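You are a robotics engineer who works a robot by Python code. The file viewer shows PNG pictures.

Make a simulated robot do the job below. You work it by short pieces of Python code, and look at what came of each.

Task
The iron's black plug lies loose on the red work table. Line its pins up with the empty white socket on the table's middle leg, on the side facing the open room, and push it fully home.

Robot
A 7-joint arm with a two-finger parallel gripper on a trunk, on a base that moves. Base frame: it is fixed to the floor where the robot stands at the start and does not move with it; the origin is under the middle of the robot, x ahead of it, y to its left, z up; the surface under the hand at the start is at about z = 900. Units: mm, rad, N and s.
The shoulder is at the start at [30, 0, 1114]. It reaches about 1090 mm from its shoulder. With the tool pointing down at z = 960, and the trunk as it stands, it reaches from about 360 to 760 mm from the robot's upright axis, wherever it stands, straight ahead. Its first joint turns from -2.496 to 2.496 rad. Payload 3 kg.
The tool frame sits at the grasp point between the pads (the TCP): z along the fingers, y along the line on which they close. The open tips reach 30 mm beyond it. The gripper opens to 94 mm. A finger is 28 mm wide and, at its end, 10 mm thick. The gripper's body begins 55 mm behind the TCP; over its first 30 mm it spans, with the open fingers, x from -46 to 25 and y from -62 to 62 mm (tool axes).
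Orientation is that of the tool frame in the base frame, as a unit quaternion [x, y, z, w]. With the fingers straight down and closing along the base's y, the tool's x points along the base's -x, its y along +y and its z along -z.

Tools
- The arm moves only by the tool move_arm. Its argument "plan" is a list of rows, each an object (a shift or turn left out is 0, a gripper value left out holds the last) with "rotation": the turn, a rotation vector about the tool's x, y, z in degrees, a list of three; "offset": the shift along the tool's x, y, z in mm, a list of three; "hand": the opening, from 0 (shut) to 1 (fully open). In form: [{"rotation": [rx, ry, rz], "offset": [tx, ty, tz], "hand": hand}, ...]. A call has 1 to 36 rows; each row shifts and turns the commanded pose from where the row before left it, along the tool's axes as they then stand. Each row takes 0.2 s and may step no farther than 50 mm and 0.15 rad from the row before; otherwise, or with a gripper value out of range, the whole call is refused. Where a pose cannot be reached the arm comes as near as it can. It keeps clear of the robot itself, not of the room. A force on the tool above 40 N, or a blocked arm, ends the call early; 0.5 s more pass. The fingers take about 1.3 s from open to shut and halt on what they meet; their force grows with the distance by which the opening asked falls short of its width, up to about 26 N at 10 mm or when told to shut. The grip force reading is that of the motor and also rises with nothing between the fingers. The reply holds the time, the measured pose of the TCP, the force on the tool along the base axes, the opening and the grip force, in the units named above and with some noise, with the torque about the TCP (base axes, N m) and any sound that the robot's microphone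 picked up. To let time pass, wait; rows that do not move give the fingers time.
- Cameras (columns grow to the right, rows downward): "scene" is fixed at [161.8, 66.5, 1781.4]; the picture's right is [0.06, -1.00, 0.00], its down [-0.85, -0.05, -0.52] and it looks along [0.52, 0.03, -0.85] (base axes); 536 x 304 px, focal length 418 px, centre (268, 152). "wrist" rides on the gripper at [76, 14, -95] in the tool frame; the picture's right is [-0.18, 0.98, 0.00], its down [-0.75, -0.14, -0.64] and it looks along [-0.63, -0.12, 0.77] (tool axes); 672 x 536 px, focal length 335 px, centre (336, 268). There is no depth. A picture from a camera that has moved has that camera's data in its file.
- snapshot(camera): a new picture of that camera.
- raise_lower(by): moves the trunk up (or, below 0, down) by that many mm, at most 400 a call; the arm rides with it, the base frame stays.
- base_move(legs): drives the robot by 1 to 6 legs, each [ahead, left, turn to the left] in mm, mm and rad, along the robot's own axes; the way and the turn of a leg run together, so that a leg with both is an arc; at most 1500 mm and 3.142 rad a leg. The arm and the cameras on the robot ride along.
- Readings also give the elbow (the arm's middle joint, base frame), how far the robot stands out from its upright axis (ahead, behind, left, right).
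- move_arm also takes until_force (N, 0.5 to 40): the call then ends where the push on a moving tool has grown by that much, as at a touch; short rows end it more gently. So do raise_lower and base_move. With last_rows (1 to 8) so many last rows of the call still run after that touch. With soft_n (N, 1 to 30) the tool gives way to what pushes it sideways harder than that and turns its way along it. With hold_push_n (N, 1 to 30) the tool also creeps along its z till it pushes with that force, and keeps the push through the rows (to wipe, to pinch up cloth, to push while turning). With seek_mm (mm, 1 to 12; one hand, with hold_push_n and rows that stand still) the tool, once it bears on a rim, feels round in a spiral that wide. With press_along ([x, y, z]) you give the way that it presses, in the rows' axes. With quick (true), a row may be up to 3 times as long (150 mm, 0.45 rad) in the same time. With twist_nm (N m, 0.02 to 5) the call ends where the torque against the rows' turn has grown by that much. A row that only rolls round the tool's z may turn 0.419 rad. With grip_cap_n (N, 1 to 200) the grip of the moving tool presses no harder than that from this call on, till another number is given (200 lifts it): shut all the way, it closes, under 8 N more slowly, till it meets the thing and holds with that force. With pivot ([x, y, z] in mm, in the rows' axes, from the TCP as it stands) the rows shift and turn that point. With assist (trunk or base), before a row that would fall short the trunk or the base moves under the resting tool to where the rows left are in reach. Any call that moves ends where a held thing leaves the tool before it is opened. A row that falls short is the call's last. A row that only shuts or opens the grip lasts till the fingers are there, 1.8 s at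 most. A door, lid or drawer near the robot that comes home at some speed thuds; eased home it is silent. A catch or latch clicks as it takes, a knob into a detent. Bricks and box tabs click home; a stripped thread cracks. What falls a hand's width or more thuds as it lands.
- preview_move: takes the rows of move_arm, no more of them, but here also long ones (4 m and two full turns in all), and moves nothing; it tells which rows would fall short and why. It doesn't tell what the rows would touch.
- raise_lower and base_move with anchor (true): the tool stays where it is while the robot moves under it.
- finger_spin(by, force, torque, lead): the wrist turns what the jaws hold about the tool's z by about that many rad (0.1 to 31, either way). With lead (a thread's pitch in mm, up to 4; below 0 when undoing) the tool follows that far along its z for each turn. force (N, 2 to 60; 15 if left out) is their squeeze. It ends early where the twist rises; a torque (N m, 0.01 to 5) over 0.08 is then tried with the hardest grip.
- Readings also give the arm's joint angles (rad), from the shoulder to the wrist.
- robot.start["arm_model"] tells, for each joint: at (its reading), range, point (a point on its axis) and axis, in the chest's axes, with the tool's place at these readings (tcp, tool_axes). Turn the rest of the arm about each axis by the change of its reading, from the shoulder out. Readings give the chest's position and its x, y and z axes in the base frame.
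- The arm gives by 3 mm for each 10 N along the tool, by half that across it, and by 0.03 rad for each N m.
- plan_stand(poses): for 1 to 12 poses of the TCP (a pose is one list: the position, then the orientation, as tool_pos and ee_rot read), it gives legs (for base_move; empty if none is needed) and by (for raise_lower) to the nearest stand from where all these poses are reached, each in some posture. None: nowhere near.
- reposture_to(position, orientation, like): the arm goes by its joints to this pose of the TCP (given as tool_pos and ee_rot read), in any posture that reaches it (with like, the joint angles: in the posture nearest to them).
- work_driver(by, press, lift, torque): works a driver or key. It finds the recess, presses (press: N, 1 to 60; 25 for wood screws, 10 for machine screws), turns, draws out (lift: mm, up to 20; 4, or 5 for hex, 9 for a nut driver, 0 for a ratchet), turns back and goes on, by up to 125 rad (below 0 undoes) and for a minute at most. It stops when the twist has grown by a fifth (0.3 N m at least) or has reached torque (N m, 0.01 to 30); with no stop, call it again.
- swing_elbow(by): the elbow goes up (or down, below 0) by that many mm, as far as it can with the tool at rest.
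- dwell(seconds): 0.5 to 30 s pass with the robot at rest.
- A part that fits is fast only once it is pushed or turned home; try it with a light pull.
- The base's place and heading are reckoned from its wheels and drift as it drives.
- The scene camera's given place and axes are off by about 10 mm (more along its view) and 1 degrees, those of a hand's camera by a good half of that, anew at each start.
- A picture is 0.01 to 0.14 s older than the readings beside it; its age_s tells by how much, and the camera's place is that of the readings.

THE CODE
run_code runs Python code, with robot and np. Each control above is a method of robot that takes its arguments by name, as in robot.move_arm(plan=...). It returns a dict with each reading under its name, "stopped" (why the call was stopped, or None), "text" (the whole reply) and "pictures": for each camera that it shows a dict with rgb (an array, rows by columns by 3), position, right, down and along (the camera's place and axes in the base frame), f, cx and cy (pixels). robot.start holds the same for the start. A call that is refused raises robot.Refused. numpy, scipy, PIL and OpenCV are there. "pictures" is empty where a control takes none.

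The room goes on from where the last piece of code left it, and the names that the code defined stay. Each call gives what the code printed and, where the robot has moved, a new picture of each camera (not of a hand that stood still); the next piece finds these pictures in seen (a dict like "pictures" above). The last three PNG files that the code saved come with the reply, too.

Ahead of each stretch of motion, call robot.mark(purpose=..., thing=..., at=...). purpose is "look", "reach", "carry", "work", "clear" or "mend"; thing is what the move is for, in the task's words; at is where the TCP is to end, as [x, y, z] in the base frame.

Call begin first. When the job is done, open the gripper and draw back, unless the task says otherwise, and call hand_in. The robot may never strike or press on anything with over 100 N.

Request:
begin()

```text
The code runs in /workdir/runs/start0.
t: 0.0
tool_pos: [388.2, 529.9, 1190.0]
ee_rot: [0.001, 1.0, 0.001, 0.0]
wrist_force: [0.3, 0.0, 0.8]
moment: [0.02, 0.0, 0.0]
width: 93.9
grip_force: 0.0
joint angles: [-0.447, 0.314, -0.344, 0.12, 0.382, 0.531, 1.045]
elbow: [278.4, 331.0, 1478.0]
trunk travel left (down, up): [-206.0, 184.0]
robot x, y, heading: [0.6, -0.1, -0.002]
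stands out: [454.0, 266.0, 597.0, 235.0]
chest position: [0.9, 4.4, 1197.3]
chest axes: [[1.0, 0.0, -0.0019], [0.0, 1.0, -0.0037], [0.0019, 0.0037, 1.0]]
at 0 s; pictures: scene, wrist
```

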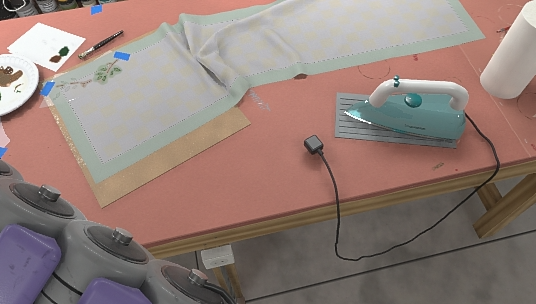

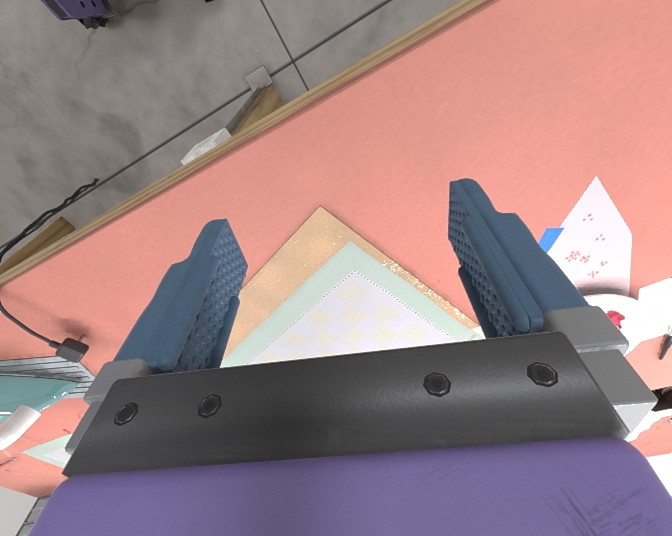

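```python
from PIL import Image
import cv2, json
from scipy.spatial.transform import Rotation as Rot
S=robot.start
print({k:v for k,v in S.items() if k not in('pictures',)})
for c,p in S['pictures'].items():
    print(c,{k:v for k,v in p.items() if k!='rgb'})
def crop(p,box,sc,name):
    im=Image.fromarray(np.asarray(p['rgb']).astype(np.uint8)).crop(box)
    im=im.resize((im.width*sc,im.height*sc),Image.BICUBIC); im.save(name)
sc0=S['pictures']['scene']; w0=S['pictures']['wrist']
crop(sc0,(0,0,536,304),3,'a.png')
crop(sc0,(285,120,345,180),14,'b.png')
crop(sc0,(180,225,280,304),10,'c.png')
```

```text
{'stopped': None, 'text': 't: 0.0\ntool_pos: [388.2, 529.9, 1190.0]\nee_rot: [0.001, 1.0, 0.001, 0.0]\nwrist_force: [0.3, 0.0, 0.8]\nmoment: [0.02, 0.0, 0.0]\nwidth: 93.9\ngrip_force: 0.0\njoint angles: [-0.447, 0.314, -0.344, 0.12, 0.382, 0.531, 1.045]\nelbow: [278.4, 331.0, 1478.0]\ntrunk travel left (down, up): [-206.0, 184.0]\nrobot x, y, heading: [0.6, -0.1, -0.002]\nstands out: [454.0, 266.0, 597.0, 235.0]\nchest position: [0.9, 4.4, 1197.3]\nchest axes: [[1.0, 0.0, -0.0019], [0.0, 1.0, -0.0037], [0.0019, 0.0037, 1.0]]', 't': 0.0, 'tool_pos': [388.2, 529.9, 1190.0], 'ee_rot': [0.001, 1.0, 0.001, 0.0], 'wrist_force': [0.3, 0.0, 0.8], 'moment': [0.02, 0.0, 0.0], 'width': 93.9, 'grip_force': 0.0, 'joint angles': [-0.447, 0.314, -0.344, 0.12, 0.382, 0.531, 1.045], 'elbow': [278.4, 331.0, 1478.0], 'trunk travel left (down, up)': [-206.0, 184.0], 'robot x, y, heading': [0.6, -0.1, -0.002], 'stands out': [454.0, 266.0, 597.0, 235.0], 'chest position': [0.9, 4.4, 1197.3], 'chest axes': [[1.0, 0.0, -0.0019], [0.0, 1.0, -0.0037], [0.0019, 0.0037, 1.0]], 'arm_model': {'at': [-0.44768, 0.31468, -0.34366, 0.1206, 0.3824, 0.53093, 1.0458], 'range': [[-2.46091, 2.46091], [-0.41888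, 0.64577], [-0.62832, 0.62832], [-0.29671, 0.64577], [-2.86234, 2.86234], [-0.68068, 0.68068], [-3.00197, 3.00197]], 'point': [[27.9, -4.2, -84.1], [82.7, 21.6, 121.1], [169.3, 88.4, 199.1], [271.8, 324.5, 281.2], [306.1, 383.5, 283.3], [384.1, 518.1, 193.8], [384.3, 518.6, 133.8]], 'axis': [[0.0019, 0.0037, -1.0], [-1.2984, 2.7044, 0.0076], [1.0603, 0.5136, -1.6162], [-3.1887, 1.9026, -1.4873], [0.5019, 0.8644, 0.0297], [-2.5944, 1.5063, 0.0036], [0.0028, 0.0072, -1.0]], 'slides': [False, False, False, False, False, False, False], 'tcp': [384.7, 519.5, -1.2], 'tool_axes': [[-1.0, 0.001, -0.0028], [0.0009, 1.0, 0.0072], [0.0028, 0.0072, -1.0]]}}
scene {'position': array([ 161.8,   66.5, 1781.4]), 'right': array([ 0.064 , -0.9979,  0.    ]), 'down': array([-0.8525, -0.0547, -0.5199]), 'along': array([ 0.5188,  0.0333, -0.8542]), 'f': 417.6, 'cx': 268.0, 'cy': 152.0, 'age_s': 0.073}
wrist {'position': array([ 314.1,  543.4, 1286.1]), 'right': array([ 0.1842,  0.9828, -0.0017]), 'down': array([ 0.7541, -0.1403,  0.6417]), 'along': array([ 0.6304, -0.1195, -0.767 ]), 'f': 335.1, 'cx': 336.0, 'cy': 268.0, 'age_s': 0.023}
at 0 s; pictures: a.png, b.png, c.png
```

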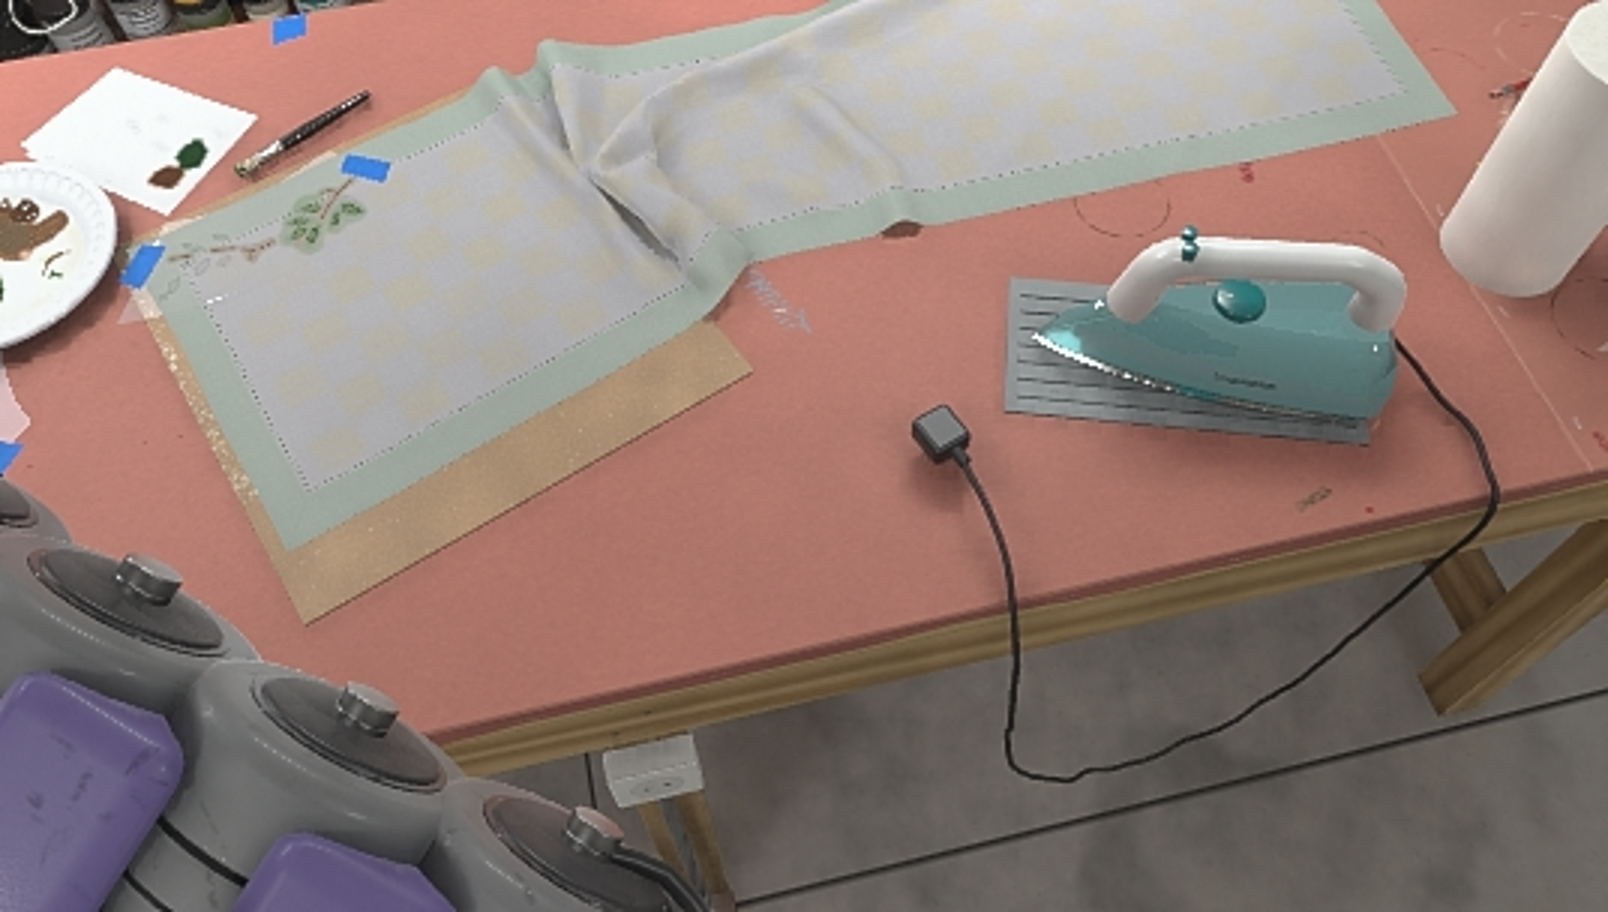

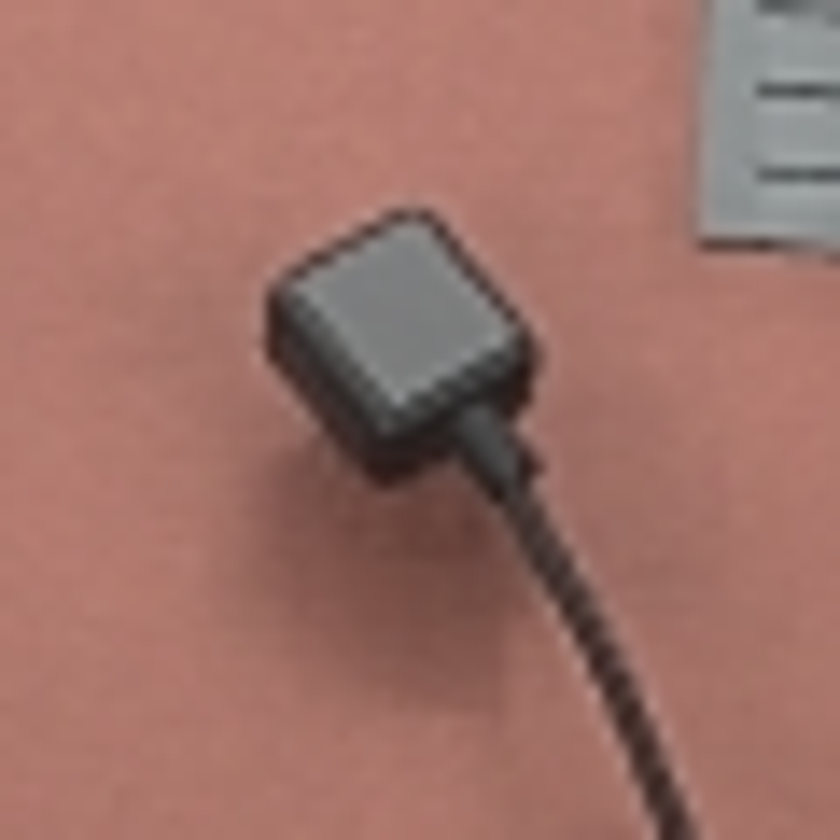

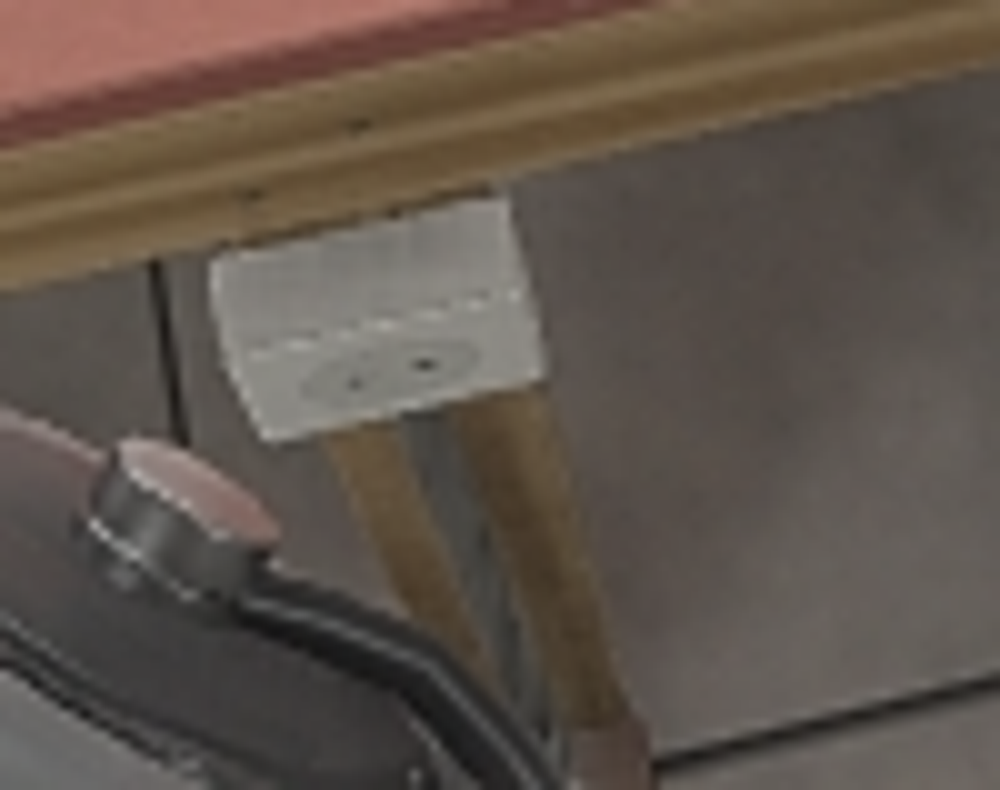

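```python
def ray(p,u,v):
    d=np.array(p['along'])+np.array(p['right'])*(u-p['cx'])/p['f']+np.array(p['down'])*(v-p['cy'])/p['f']
    return np.array(p['position'],float),d/np.linalg.norm(d)
def onz(p,u,v,z):
    o,d=ray(p,u,v); return o+d*(z-o[2])/d[2]
def proj(p,X):
    d=np.asarray(X,float)-p['position']; z=d@p['along']
    return np.stack([p['cx']+p['f']*(d@p['right'])/z,p['cy']+p['f']*(d@p['down'])/z],-1)
def tri(obs):
    A=np.zeros((3,3));b=np.zeros(3)
    rs=[ray(*o) for o in obs]
    for o,d in rs:
        M=np.eye(3)-np.outer(d,d);A+=M;b+=M@o
    X=np.linalg.solve(A,b)
    return X.round(1),[round(float(np.linalg.norm(np.cross(X-o,d))),1) for o,d in rs]
np.set_printoptions(suppress=True,precision=3)
crop(w0,(35,315,115,385),12,'a.png')
crop(w0,(165,55,295,185),8,'b.png')
print('cardboard corner',tri([(sc0,102,208),(w0,320.5,205)]))
print('cloth corner',tri([(sc0,96,183.5),(w0,350,241)]))
print('plug',tri([(sc0,313.7,142.3),(w0,69,353)]))
for uv in [(150,244),(300,208),(500,160)]: print(onz(sc0,*uv,900))
for uv in [(0,286),(250,140),(497,0)]: print(onz(w0,*uv,900))
```

```text
cardboard corner (array([533.1, 479.7, 879. ]), [1.1, 1.1])
cloth corner (array([594.2, 509.8, 884.6]), [2.6, 2.6])
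plug (array([712. ,  -9. , 931.3]), [0.5, 0.5])
[446.494 342.386 900.   ]
[552.345  18.321 900.   ]
[ 710.558 -466.054  900.   ]
[570.969 -44.328 900.   ]
[426.715 421.986 900.   ]
[349.002 683.52  900.   ]
at 0 s; pictures: a.png, b.png
```

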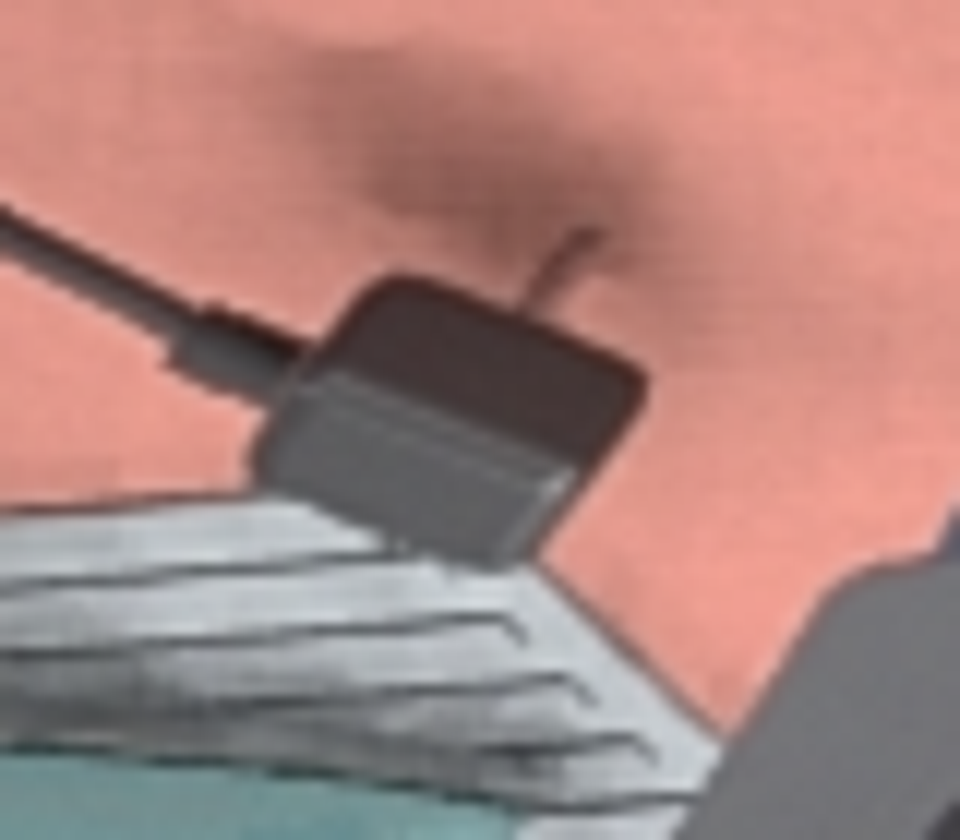

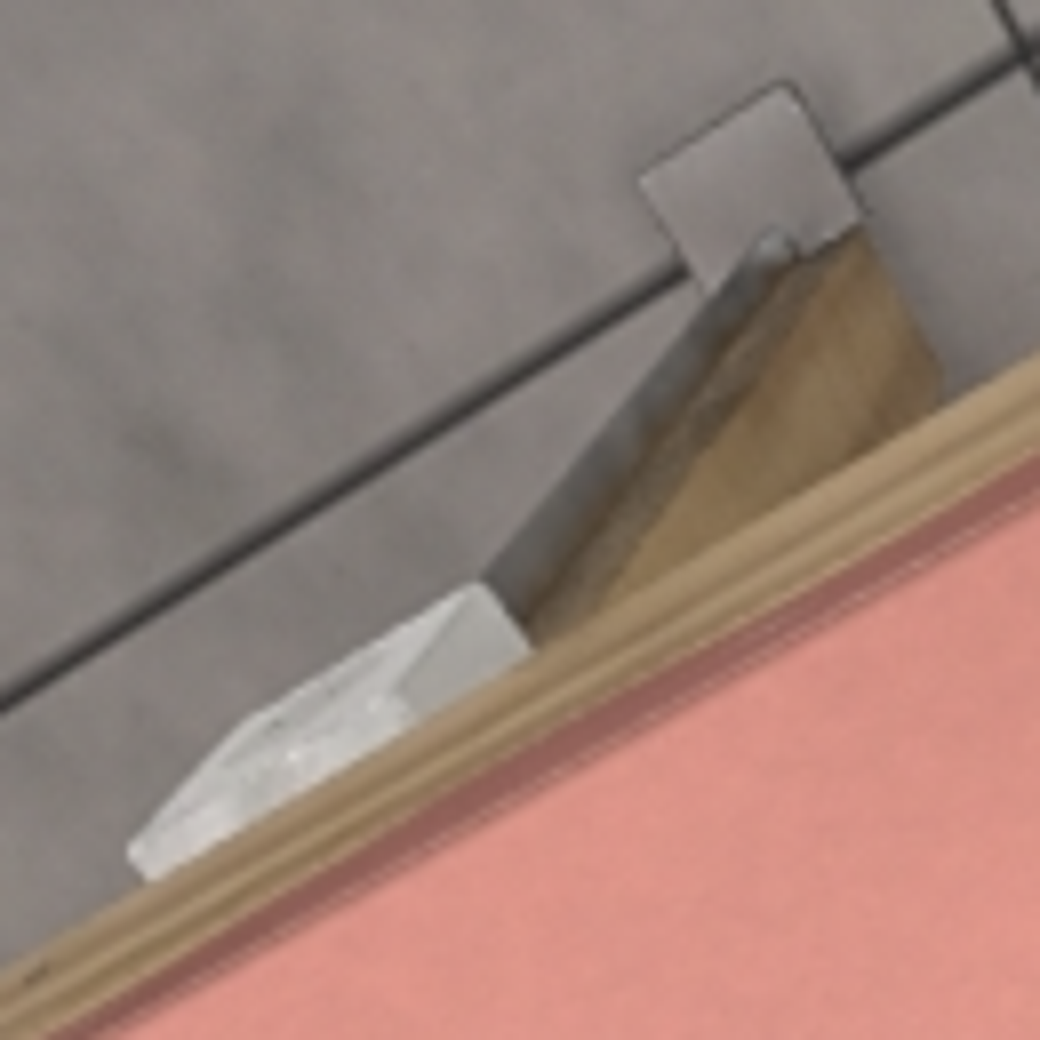

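```python
for n,a,b in [('TL',(202.2,261.2),(214.4,141)),('TR',(232.8,254),(181,161.2)),('BR',(234.5,262.8),(195,145)),('BL',(206.8,269.2),(224.4,127.7))]:
    print(n,tri([(sc0,*a),(w0,*b)]))
for uv in [(280,290),(415,210),(530,335),(393,425)]:
    print(onz(sc0,285+uv[0]/14,120+uv[1]/14,935))
print('mat corner',tri([(sc0,285+698/14,120+245/14),(w0,35+320/12,315+497/12)]))
print('pin tip', onz(w0,35+595/12,315+232/12,890),onz(w0,35+595/12,315+232/12,900))
print('foot',onz(w0,165+640/8,55+182/8,0),onz(w0,165+785/8,55+83/8,0),onz(w0,165+862/8,55+222/8,0),onz(w0,165+775/8,55+240/8,0))
crop(w0,(0,0,672,536),2,'a.png')
```

```text
TL (array([493. , 270.6, 634.8]), [0.3, 0.3])
TR (array([518.6, 188.1, 634.6]), [0.1, 0.1])
BR (array([517.9, 189.2, 549.5]), [0.8, 0.8])
BL (array([493.8, 268.3, 552.3]), [0.1, 0.1])
[713.383  12.464 935.   ]
[731.447 -10.65  935.   ]
[706.933 -30.487 935.   ]
[687.288  -7.187 935.   ]
mat corner (array([743.3, -63.5, 909.8]), [0.7, 0.7])
pin tip [711.921  -5.225 890.   ] [701.877   8.626 900.   ]
foot [487.245 194.556   0.   ] [463.756 266.724   0.   ] [519.099 282.559   0.   ] [518.847 243.734   0.   ]
at 0 s; pictures: a.png
```

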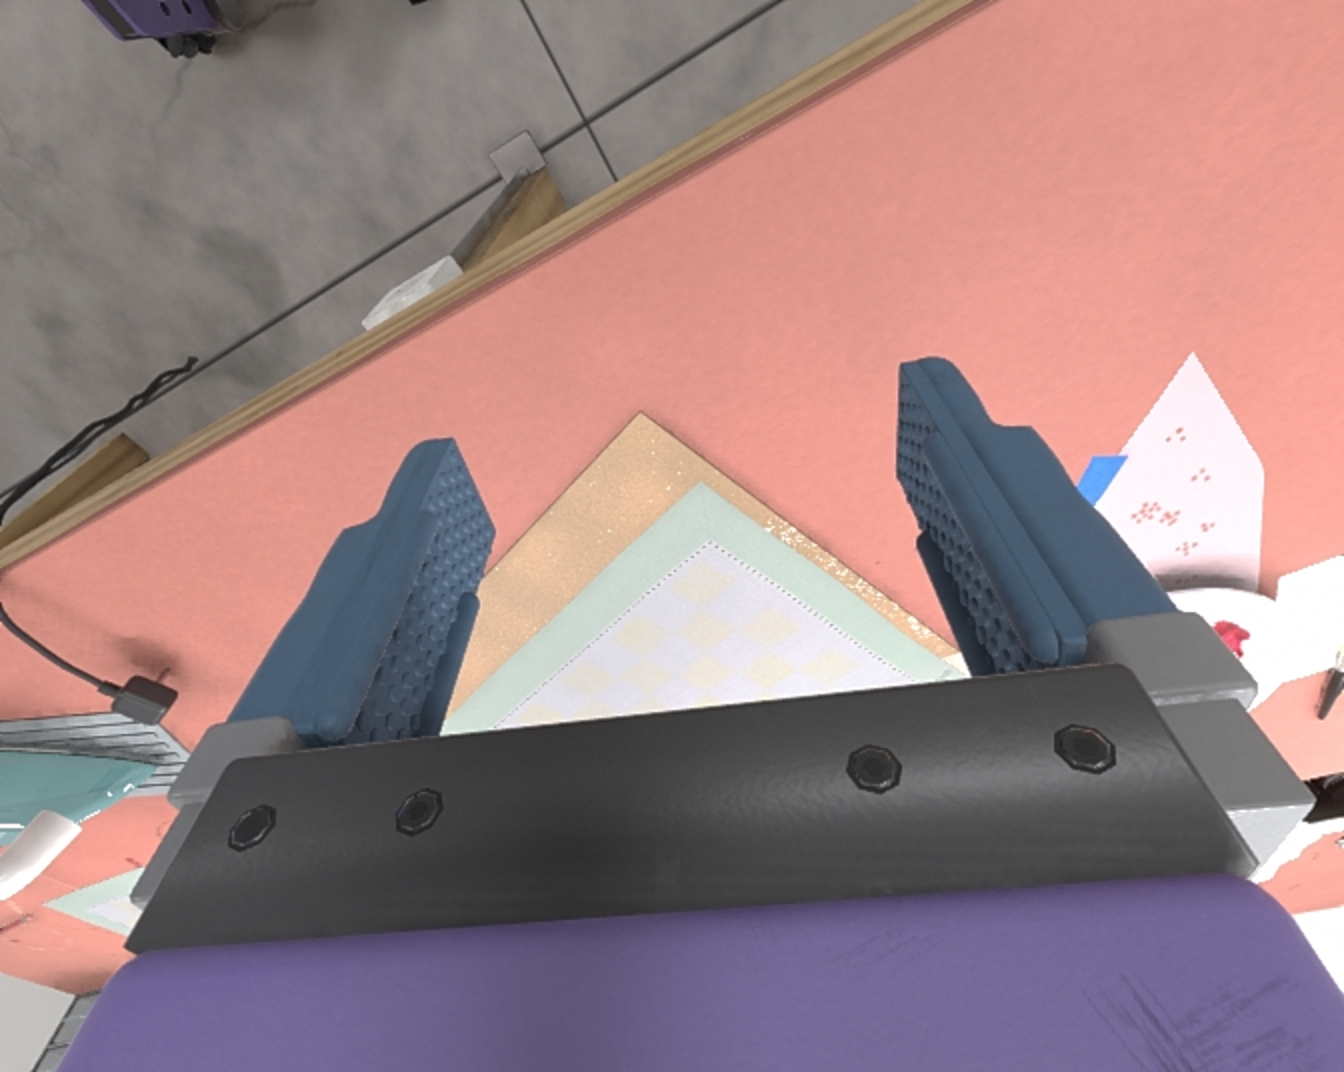

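```python
def Rdown(h):  # tool down; -x of tool points along heading h
    x=-np.array([np.cos(h),np.sin(h),0]); z=np.array([0,0,-1.]); y=np.cross(z,x)
    return Rot.from_matrix(np.stack([x,y,z],1))
def Rfwd(h):
    z=np.array([np.cos(h),np.sin(h),0]); x=np.array([0,0,-1.]); y=np.cross(z,x)
    return Rot.from_matrix(np.stack([x,y,z],1))
def P(p,R): return [float(a) for a in list(p)+list(R.as_quat())]
hs=np.radians(17.8); n=np.array([np.cos(hs),np.sin(hs),0]); sock=np.array([506,229,593.])
hg=np.radians(38)
G=P([710,-9,950],Rdown(hg)); G1=P([710,-9,1060],Rdown(hg))
I0=P(sock-n*130,Rfwd(hs)); I1=P(sock-n*20,Rfwd(hs))
for name,ps in [('grasp',[G,G1]),('ins',[I0,I1]),('all',[G,G1,I0,I1])]:
    r=robot.plan_stand(poses=ps); print(name,r['text'] if r else r)
```

```text
grasp legs: []
by: 0.0
ins legs: None
by: None
all legs: None
by: None
at 0 s; pictures: scene, wrist
```

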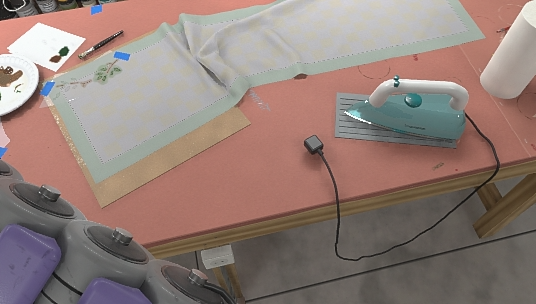

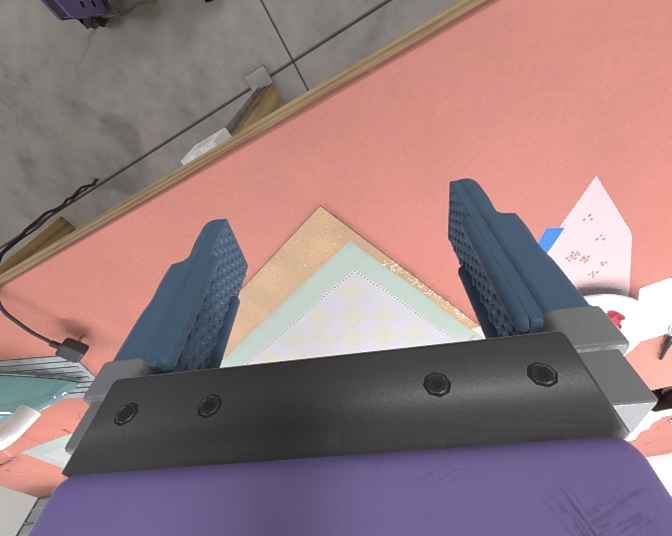

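```python
AM=S['arm_model']; q0=np.array(AM['at']); RNG=np.array(AM['range']); PT=np.array(AM['point']); AX=np.array(AM['axis'])
TC=np.array(AM['tcp']); TA=np.array(AM['tool_axes']).T
def fk_chest(q):
    R=np.eye(3); t=np.zeros(3); pts=[]
    for i in range(7):
        pts.append(R@PT[i]+t)
        Ri=Rot.from_rotvec(AX[i]*(q[i]-q0[i])).as_matrix()
        t=t+R@(PT[i]-Ri@PT[i]); R=R@Ri
    return R@TC+t,R@TA,np.array(pts)
print(np.linalg.norm(AX,axis=1))
p,R,pts=fk_chest(np.zeros(7)); print(p,R,pts,sep='\n')
for tilt in [0,15,30,45,60]:
  for roll in [0,180]:
    R=Rfwd(hs)*Rot.from_euler('y',tilt,degrees=True)*Rot.from_euler('z',roll,degrees=True)
    z=R.apply([0,0,1])
    c=sock-n*12-z*20
    r=robot.plan_stand(poses=[P(c,R)]); r2=robot.plan_stand(poses=[P(c,R),P(c-n*80,R)])
    print(tilt,roll,z,r['text'].replace('\n',' '),'|',r2['text'].replace('\n',' '))
```

```text
[1. 3. 2. 4. 1. 3. 1.]
[230.05  15.01 935.56]
[[ 1.     0.    -0.001]
 [-0.     1.    -0.004]
 [ 0.001  0.004  1.   ]]
[[ 27.9    -4.2   -84.1  ]
 [ 88.758  -4.908 121.013]
 [ 88.567  17.535 253.46 ]
 [136.739  16.634 519.296]
 [136.581  16.326 587.573]
 [230.428  15.782 740.556]
 [230.267  15.571 800.558]]
0 0 [ 0.952  0.306 -0.   ] legs: [[-75.0, 0.0, 0.0]] by: -200.0 | legs: [[-150.0, 0.0, 0.0]] by: -200.0
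0 180 [ 0.952  0.306 -0.   ] legs: [[-75.0, 0.0, 0.0]] by: -200.0 | legs: None by: None
15 0 [ 0.92   0.295 -0.259] legs: [] by: -200.0 | legs: [] by: -200.0
15 180 [ 0.92   0.295 -0.259] legs: [] by: -200.0 | legs: [] by: -200.0
30 0 [ 0.825  0.265 -0.5  ] legs: [] by: -100.0 | legs: [] by: -100.0
30 180 [ 0.825  0.265 -0.5  ] legs: [] by: -100.0 | legs: [] by: -100.0
45 0 [ 0.673  0.216 -0.707] legs: [] by: -100.0 | legs: [] by: -100.0
45 180 [ 0.673  0.216 -0.707] legs: [] by: -100.0 | legs: [] by: -100.0
60 0 [ 0.476  0.153 -0.866] legs: [] by: 0.0 | legs: [] by: 0.0
60 180 [ 0.476  0.153 -0.866] legs: [] by: 0.0 | legs: [] by: 0.0
at 0 s; pictures: scene, wrist
```

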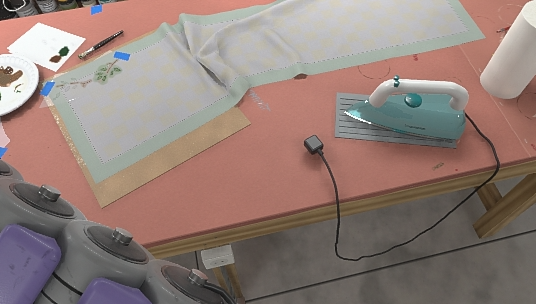

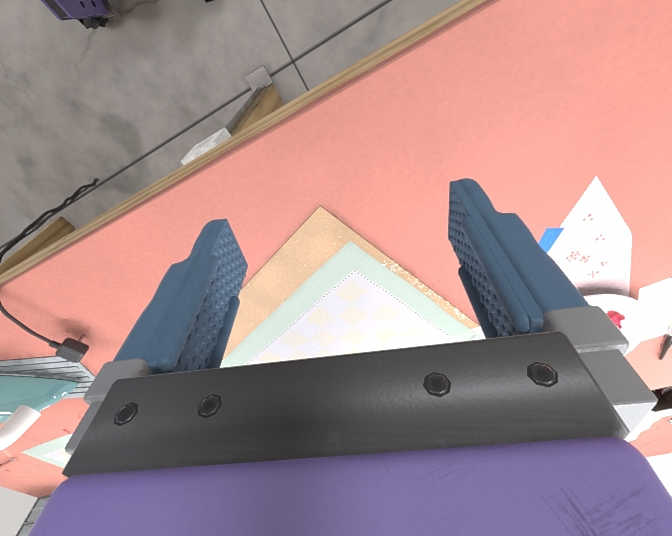

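```python
cur={'p':np.array(S['tool_pos']),'R':Rot.from_quat(S['ee_rot'])}
def row(p0,R0,p1,R1,hand=None):
    d={'offset':[float(a) for a in R0.inv().apply(np.array(p1)-np.array(p0))],'rotation':[float(a) for a in (R0.inv()*R1).as_rotvec(degrees=True)]}
    if hand is not None: d['hand']=float(hand)
    return d
def prev(wps):
    p,R=cur['p'],cur['R']; rows=[]
    for p1,R1 in wps:
        rows.append(row(p,R,p1,R1)); p,R=np.array(p1),R1
    return robot.preview_move(plan=rows)
pc=np.array([710,-9,927.])
for tilt in [0,10,15,20,30]:
    R=Rdown(hg)*Rot.from_euler('y',tilt,degrees=True); z=R.apply([0,0,1])
    r=prev([(pc-z*130,R),(pc-z*22,R)])
    print(tilt,z,r['text'])
    print('   ',robot.plan_stand(poses=[P(pc-z*130,R),P(pc-z*22,R)])['text'].replace('\n',' '))
print(r.keys())
```

```text
0 [ 0.  0. -1.] every row is in reach
    legs: [] by: 0.0
10 [-0.137 -0.107 -0.985] every row is in reach
    legs: [[75.0, 0.0, 0.0]] by: 0.0
15 [-0.204 -0.159 -0.966] would fall short: row 1, 2 (row 1: joint 6 at its end (1 is at the shoulder); short by 49.0 mm and 0.052 rad; no clear posture reaches the last pose from here; it does with the base 100.0 mm ahead and 0.0 to the left; it does with the tool turned by [-0.192, -0.157, 0.07] rad about the base axes; with assist the robot looks for a place from which the rows are in reach)
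    legs: [[75.0, 0.0, 0.0]] by: 0.0
20 [-0.27  -0.211 -0.94 ] would fall short: row 1, 2 (row 1: joint 6 at its end (1 is at the shoulder); short by 103.0 mm and 0.122 rad; no clear posture reaches the last pose from here; it does with the base 100.0 mm ahead and 0.0 to the left; it does with the tool turned by [-0.192, -0.157, 0.087] rad about the base axes; with assist the robot looks for a place from which the rows are in reach)
    legs: [[75.0, 0.0, 0.0]] by: 0.0
30 [-0.394 -0.308 -0.866] would fall short: row 1, 2 (row 1: joint 6 at its end (1 is at the shoulder); short by 215.0 mm and 0.279 rad; no clear posture reaches the last pose from here; it does with the base 100.0 mm ahead and 0.0 to the left; it does with the tool turned by [-0.017, -0.244, 0.087] rad about the base axes; with assist the robot looks for a place from which the rows are in reach)
    legs: [[150.0, 0.0, 0.0]] by: 0.0
dict_keys(['stopped', 'text', 'would fall short', 'pictures'])
at 0 s; pictures: scene, wrist
```

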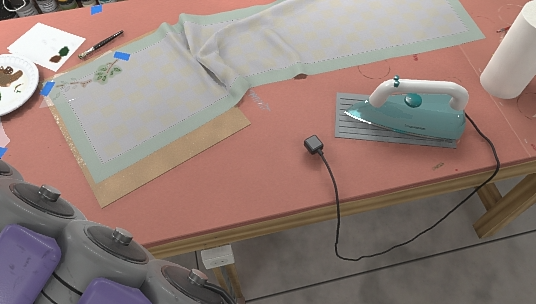

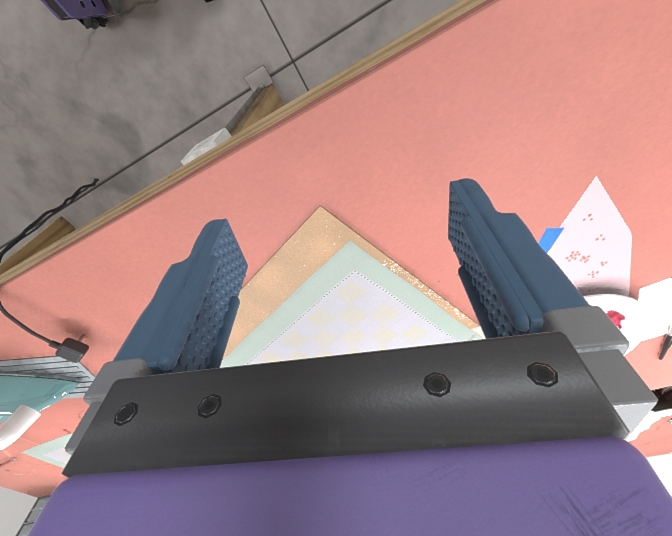

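```python
from scipy.optimize import least_squares
# axes at zero posture
R=np.eye(3); AX0=[]
for i in range(7):
    AX0.append(R@AX[i]); R=R@Rot.from_rotvec(AX[i]*(0-q0[i])).as_matrix()
AX0=np.array(AX0); print(AX0)
U0=np.round(AX0/np.linalg.norm(AX0,axis=1)[:,None])
L=68.2
CH=[(0,0),(1,85.3),(1,L),(1,L),(2,L),(2,L),(3,L),(3,L),(3,L),(3,L),(4,L),(5,61),(5,L),(5,L),(6,60)]
def rm(u,a):
    K=np.array([[0,-u[2],u[1]],[u[2],0,-u[0]],[-u[1],u[0],0]]); return np.eye(3)+np.sin(a)*K+(1-np.cos(a))*K@K
def fk(q,base=(0,0,0),dz=0):
    R=rm([0,0,1],base[2]); p=np.array([base[0],base[1],0.])+R@np.array([29,0,1113.5+dz]); pts=[]
    for j,l in CH:
        p=p+R[:,2]*l; pts.append(p); R=R@rm(U0[j],q[j])
    return p+R[:,2]*135,R,np.array(pts)
p,R,pts=fk(q0); print(p,R,pts[9])
def ik(pt,Rt,base,dz,qi,w=0.5):
    Rt=Rt.as_matrix(); mid=RNG.mean(1); hw=(RNG[:,1]-RNG[:,0])/2
    def f(q):
        p,R,_=fk(q,base,dz)
        return np.r_[p-pt,300*Rot.from_matrix(R@Rt.T).as_rotvec(),w*((q-mid)/hw)**3]
    s=least_squares(f,np.clip(qi,RNG[:,0]+1e-3,RNG[:,1]-1e-3),bounds=(RNG[:,0],RNG[:,1]),max_nfev=80)
    return s.x,np.linalg.norm(s.fun[:6])
rng=np.random.default_rng(0)
for tilt in [0,10]:
  Rt=Rfwd(hs)*Rot.from_euler('y',tilt,degrees=True)
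  for bx in [0,-75,-150,-225,-300]:
    for back in [30,130]:
        q,e=ik(sock-n*back,Rt,(bx,0,0),-204,np.array([-0.35,0.6,0,0.3,0,-0.5,0]))
        pts=fk(q,(bx,0,0),-204)[2]
        print(tilt,bx,back,q,round(e,1))
```

```text
[[ 0.002  0.004 -1.   ]
 [ 0.     3.     0.011]
 [ 2.    -0.     0.003]
 [ 0.     4.     0.014]
 [-0.002 -0.004  1.   ]
 [ 0.     3.     0.011]
 [-0.001 -0.004  1.   ]]
[ 386.104  524.324 1194.279] [[-1.     0.001  0.001]
 [ 0.001  1.     0.004]
 [-0.001  0.004 -1.   ]] [ 273.696  330.152 1477.608]
0 0 30 [-1.077  0.646  0.229  0.46   0.384 -0.681  0.365] 17.0
0 0 130 [-1.162  0.646  0.044  0.521  0.934 -0.681  0.692] 44.9
0 -75 30 [-0.653  0.646  0.091  0.417  0.19  -0.671  0.148] 0.0
0 -75 130 [-1.254  0.646  0.384  0.48   0.247 -0.681  0.388] 32.0
0 -150 30 [-0.376  0.646 -0.007  0.357  0.081 -0.597  0.013] 0.8
0 -150 130 [-0.852  0.646  0.261  0.439  0.054 -0.681  0.206] 10.3
0 -225 30 [-0.318  0.646 -0.001  0.294  0.008 -0.505 -0.001] 14.8
0 -225 130 [-0.35   0.643  0.017  0.386  0.008 -0.635  0.015] 0.0
0 -300 30 [-0.276  0.646  0.002  0.235 -0.039 -0.412  0.012] 39.8
0 -300 130 [-0.267  0.646  0.004  0.319 -0.05  -0.542 -0.001] 8.0
10 0 30 [-0.294  0.619 -0.338  0.486  0.722 -0.658  0.241] 0.0
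10 0 130 [-1.049  0.646 -0.011  0.536  0.878 -0.681  0.678] 12.0
10 -75 30 [-0.148  0.605 -0.274  0.444  0.402 -0.609  0.041] 0.0
10 -75 130 [-0.088  0.635 -0.458  0.5    0.788 -0.681  0.229] 0.0
10 -150 30 [-0.422  0.602  0.026  0.391  0.057 -0.542  0.026] 0.0
10 -150 130 [-0.865  0.613  0.362  0.462 -0.187 -0.633  0.089] 0.0
10 -225 30 [-0.318  0.623 -0.     0.306  0.008 -0.449 -0.   ] 0.0
10 -225 130 [-0.559  0.602  0.179  0.415 -0.115 -0.571  0.047] 0.0
10 -300 30 [-0.276  0.646  0.002  0.216 -0.043 -0.345  0.016] 13.1
10 -300 130 [-0.259  0.612 -0.002  0.343 -0.047 -0.487 -0.004] 0.0
at 0 s; pictures: none, as the robot has not moved
```

```python
from scipy.spatial.transform import Slerp
from scipy.interpolate import CubicSpline
Rs=Rot.from_quat(S['ee_rot'])
CP=Rs.inv().apply(w0['position']-np.array(S['tool_pos'])); CA=Rs.inv().apply(np.array([w0['right'],w0['down'],w0['along']]))
print(CP,CA)
def cam_at(p,R):
    a=R.apply(CA); return dict(position=np.array(p)+R.apply(CP),right=a[0],down=a[1],along=a[2],f=335.1,cx=336,cy=268)
TILT=10
Rg=Rdown(hg)*Rot.from_euler('y',TILT,degrees=True); zg=Rg.apply([0,0,1])
print('cord low',tri([(sc0,348,259),(w0,96,181)]))
q=q0
for p,R in [(np.array([660,20,1070.]),Rdown(np.radians(34))*Rot.from_euler('y',4,degrees=True)),(pc-zg*75,Rg),(pc-zg*22,Rg),(pc-zg*22+[0,0,60],Rg)]:
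    q,e=ik(p,R,(0,0,0),0,q); print(p,q,round(e,1),proj(cam_at(p,R),pc))
def path_rows(wps,hand=None,vmax=42,wmax=0.12,nmin=2,start=None):
    p0,R0=start if start else (cur['p'],cur['R'])
    ps=np.array([p0]+[w[0] for w in wps],float); Rs_=Rot.concatenate([R0]+[w[1] for w in wps])
    d=[max(np.linalg.norm(ps[i+1]-ps[i])/vmax,(Rs_[i].inv()*Rs_[i+1]).magnitude()/wmax,1e-3) for i in range(len(wps))]
    s=np.r_[0,np.cumsum(d)]; cs=CubicSpline(s,ps,bc_type='natural'); sl=Slerp(s,Rs_)
    N=max(nmin,int(np.ceil(s[-1]))+2)
    w=np.array([min(1,(i+1)/3,(N-i)/3) for i in range(N)]); u=np.minimum(np.cumsum(w)/w.sum()*s[-1],s[-1])
    rows=[];p,R=p0,R0
    for ui in u:
        p1,R1=cs(ui),sl(ui)
        h=None if hand is None else (hand if np.isscalar(hand) else hand[0]+(hand[1]-hand[0])*ui/s[-1])
        rows.append(row(p,R,p1,R1,h)); p,R=p1,R1
    return rows
LOG=[]
def upd(r,show=True):
    cur['p']=np.array(r['tool_pos']);cur['R']=Rot.from_quat(r['ee_rot']);cur['r']=r;LOG.append(r)
    if show: print(r['text'])
    return r
```

```text
[ 74.127  13.544 -96.073] [[-0.182  0.983  0.004]
 [-0.754 -0.138 -0.642]
 [-0.631 -0.12   0.767]]
cord low (array([ 586. , -166.2,  445.1]), [1.1, 1.1])
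[ 660.   20. 1070.] [ 0.008  0.359 -0.043  0.215  0.005  0.421 -0.529] 0.0 [279.394 189.33 ]
[ 720.263   -0.982 1000.861] [-0.042  0.527 -0.    -0.005 -0.102  0.574 -0.63 ] 0.0 [337.53  170.866]
[713.01   -6.648 948.666] [-0.034  0.538  0.     0.022 -0.102  0.526 -0.623] 0.0 [337.509 224.532]
[ 713.01    -6.648 1008.666] [-0.038  0.501  0.003  0.033 -0.103  0.55  -0.632] 0.0 [340.814 183.528]
at 0 s; pictures: none, as the robot has not moved
```

```python
A=np.array([640,20,1060.]); RA=Rdown(np.radians(33))*Rot.from_euler('y',4,degrees=True)
rows=path_rows([(A,RA)],hand=1.0,vmax=47)
print(len(rows),robot.preview_move(plan=rows)['text'])
robot.mark(purpose='reach',thing="iron's black plug",at=[713,-7,949])
r=upd(robot.move_arm(plan=rows))
rA=robot.snapshot(camera='wrist'); wA=rA['pictures']['wrist']; print({k:v for k,v in wA.items() if k!='rgb'})
u,v=proj(wA,pc).astype(int); print(u,v)
crop(wA,(u-60,v-60,u+60,v+60),8,'a.png')
```

```text
15 every row is in reach
t: 4.1
tool_pos: [639.9, 18.3, 1061.6]
ee_rot: [-0.285, 0.958, -0.011, -0.031]
wrist_force: [0.0, -0.2, -0.3]
moment: [0.01, -0.01, -0.01]
width: 93.9
grip_force: 0.0
joint angles: [0.066, 0.333, -0.091, 0.26, 0.072, 0.382, -0.524]
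elbow: [464.8, 18.6, 1433.5]
joints allow a turn about the tool's z of: [3.491, -2.443]
trunk travel left (down, up): [-206.0, 184.0]
robot x, y, heading: [0.6, -0.1, -0.002]
stands out: [705.0, 264.0, 248.0, 235.0]
chest position: [3.0, -0.3, 1197.7]
chest axes: [[1.0, -0.0001, -0.0029], [0.0001, 1.0, -0.0006], [0.0029, 0.0006, 1.0]]
{'position': array([ 573.6,   -8.3, 1160.8]), 'right': array([-0.384,  0.923, -0.015]), 'down': array([0.742, 0.318, 0.591]), 'along': array([ 0.55 ,  0.215, -0.807]), 'f': 335.1, 'cx': 336.0, 'cy': 268.0, 'age_s': 0.036}
273 220
at 4 s; pictures: scene, wrist, a.png
```

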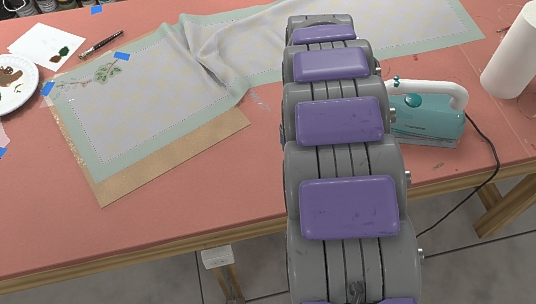

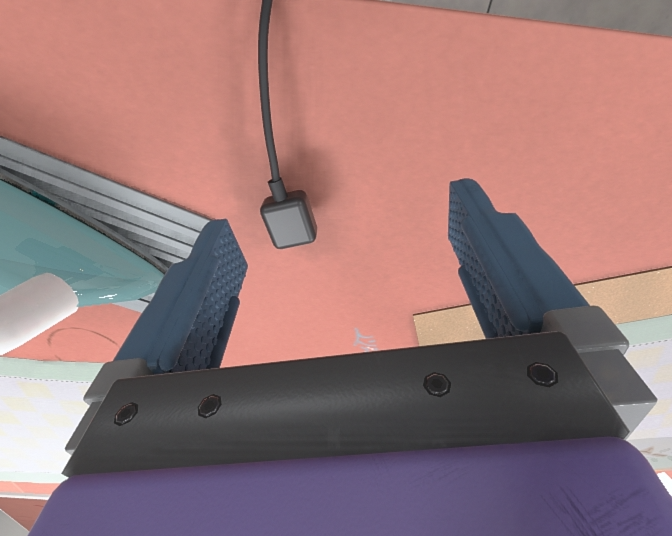

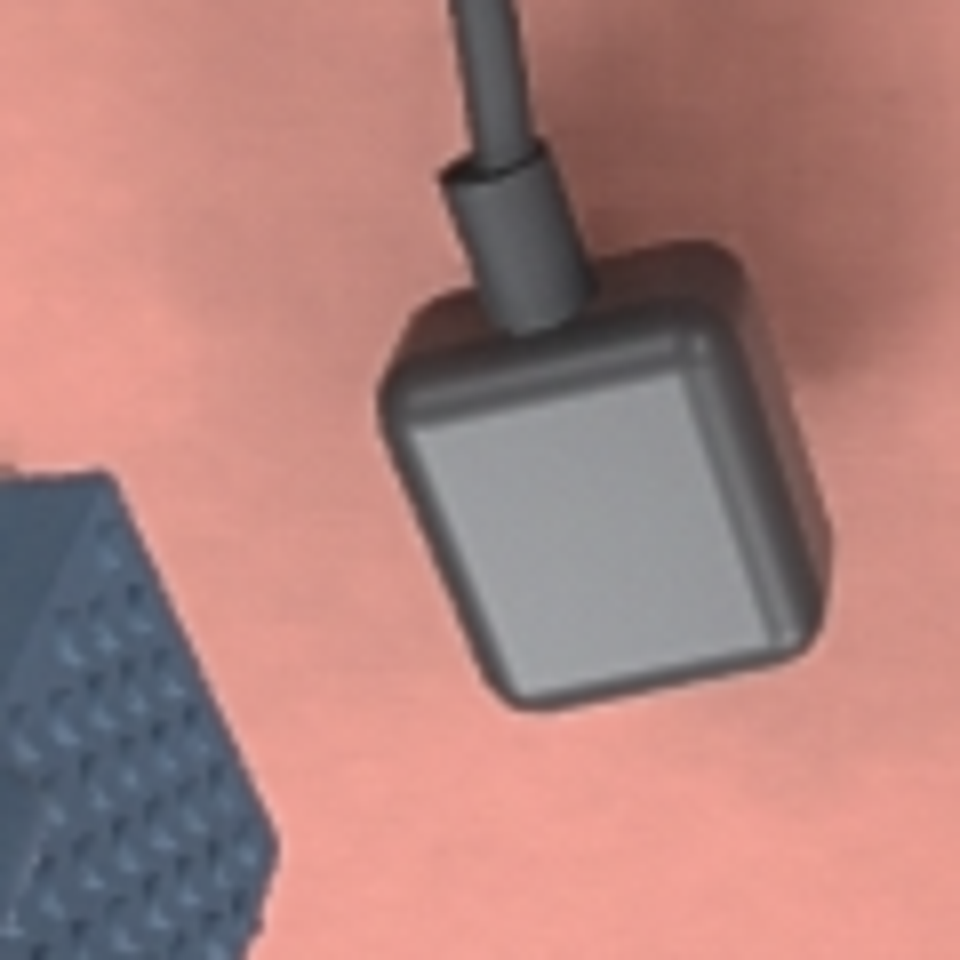

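```python
topA=np.array([(410,430),(681,372),(769,648),(520,697)])/8+[213,160]
print(tri([(wA,*topA.mean(0)),(w0,35+415/12,315+480/12)]))
print(tri([(wA,*topA.mean(0)),(sc0,285+403/14,120+312/14)]))
for z in [935,940]:
    X=np.array([onz(wA,*t,z) for t in topA]); print(X,X.mean(0))
    for i in range(4):
        d=X[(i+1)%4]-X[i]; print(np.linalg.norm(d).round(1),np.degrees(np.arctan2(d[1],d[0])).round(1))
def onplane(p,u,v,X0,nn):
    o,d=ray(p,u,v); return o+d*((np.array(X0)-o)@nn)/(d@nn)
c=X.mean(0); e1=np.array([np.cos(hg),np.sin(hg),0]); e2=np.array([-np.sin(hg),np.cos(hg),0])
for nm,uv,off in [('bot',(420,276),17),('bot',(635,366),17),('top',(335,372),17),('top',(575,468),17),('pin0',(528,315),9.5),('pin1',(595,230),9.5),('far',(275,497),-14),('far',(480,570),-14)]:
    Y=onplane(w0,35+uv[0]/12,315+uv[1]/12,c+e2*off,e2); print(nm,((Y-c)@e1).round(1),Y[2].round(1))
print('cardboard',onz(wA,413,314,901),onz(sc0,250.7,124,901))
print('edge',onz(wA,330,3,900),onz(wA,671,38,900))
sA=seen['scene'] if 'scene' in seen else None
crop(sA,(180,225,280,304),10,'c.png')
crop(wA,(130,160,560,400),3,'a.png')
```

```text
(array([704.7,   2.8, 940.2]), [1.3, 1.3])
(array([ 658.3,   -1.4, 1015.8]), [0.4, 0.4])
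[[702.212 -16.767 935.   ]
 [686.633   4.731 935.   ]
 [711.488  22.346 935.   ]
 [726.709   1.332 935.   ]] [706.761   2.91  935.   ]
26.5 125.9
30.5 35.3
25.9 -54.1
30.5 -143.5
[[699.364 -16.579 940.   ]
 [684.13    4.442 940.   ]
 [708.435  21.667 940.   ]
 [723.318   1.118 940.   ]] [703.812   2.662 940.   ]
26.0 125.9
29.8 35.3
25.4 -54.1
29.8 -143.5
bot -12.3 922.4
bot 17.1 923.4
top -13.5 939.7
top 18.3 940.6
pin0 1.6 917.8
pin1 2.1 901.8
far -11.8 943.2
far 15.3 943.1
cardboard [774.336 159.594 901.   ] [777.833 150.644 901.   ]
edge [567.541 -19.117 900.   ] [500.726 187.144 900.   ]
at 4 s; pictures: c.png, a.png
```

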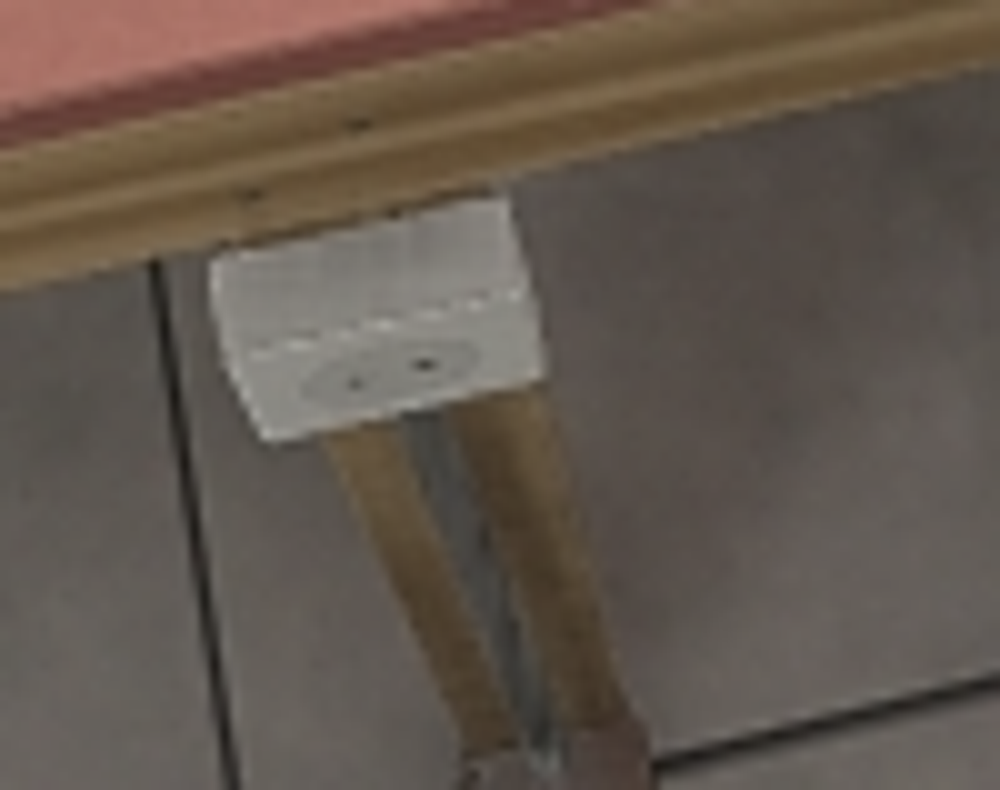

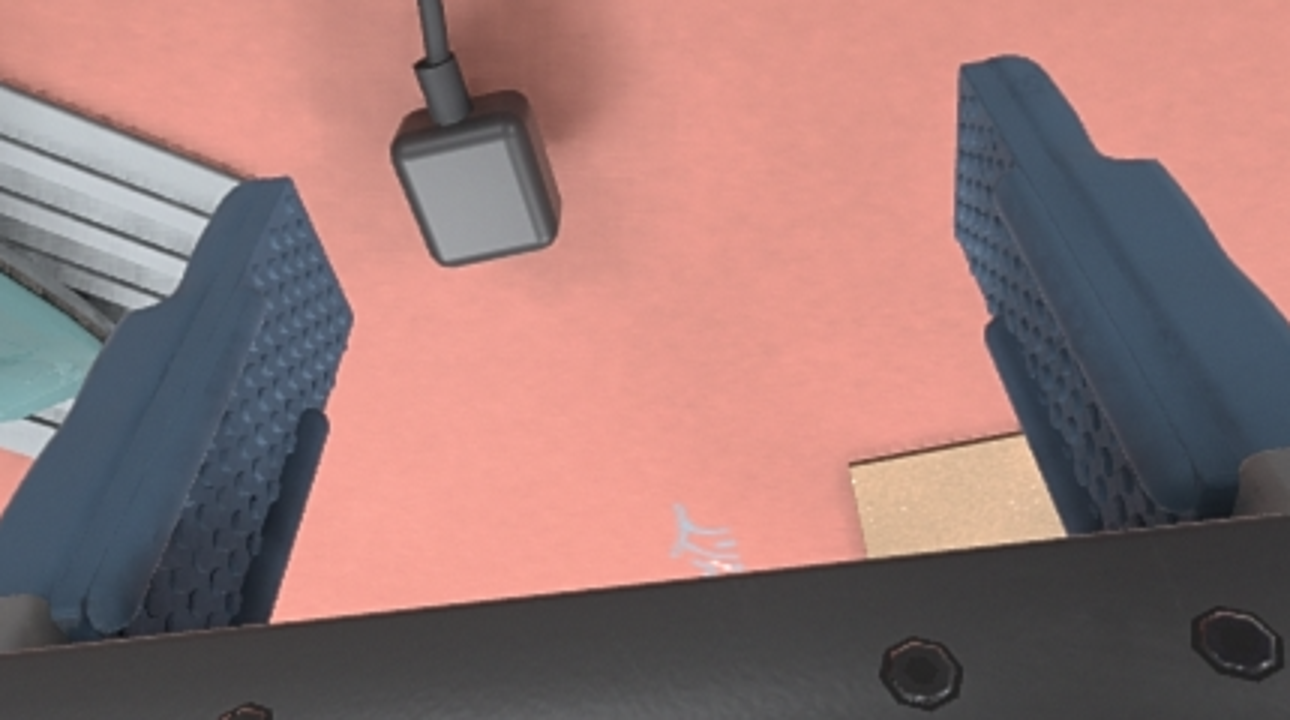

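```python
ct=cam_at([0,0,0],Rot.identity())
tips=[(226.3,219.3),(247.7,266),(450.3,182),(448.7,238.3)]
for t,y in zip(tips,[-47,-47,47,47]):
    print(onplane(ct,*t,[0,y,0],np.array([0,1.,0])),onz(ct,*t,30))
for r_,w_ in [(S,w0),(rA,wA)]:
    R_=Rot.from_quat(r_['ee_rot']); print(R_.inv().apply(w_['position']-np.array(r_['tool_pos'])),R_.inv().apply(np.array([w_['right'],w_['down'],w_['along']])))
for t in [(125.5,413),(209,405.5),(437,384),(542,374)]:
    print(onplane(ct,*t,[25,0,0],np.array([1.,0,0])))
print(rA['text'])
```

```text
[  7.881 -47.     27.252] [  6.405 -48.349  30.   ]
[-18.465 -47.     27.191] [-20.575 -48.379  30.   ]
[ 7.553 47.    28.323] [ 6.656 47.451 30.   ]
[-19.621  47.     27.645] [-21.405  47.637  30.   ]
[ 74.127  13.544 -96.073] [[-0.182  0.983  0.004]
 [-0.754 -0.138 -0.642]
 [-0.631 -0.12   0.767]]
Traceback (most recent call last):
  File "code11", line 7, in <module>
    R_=Rot.from_quat(r_['ee_rot']); print(R_.inv().apply(w_['position']-np.array(r_['tool_pos'])),R_.inv().apply(np.array([w_['right'],w_['down'],w_['along']])))
                     ~~^^^^^^^^^^
KeyError: 'ee_rot'
at 4 s; pictures: none, as the robot has not moved
```

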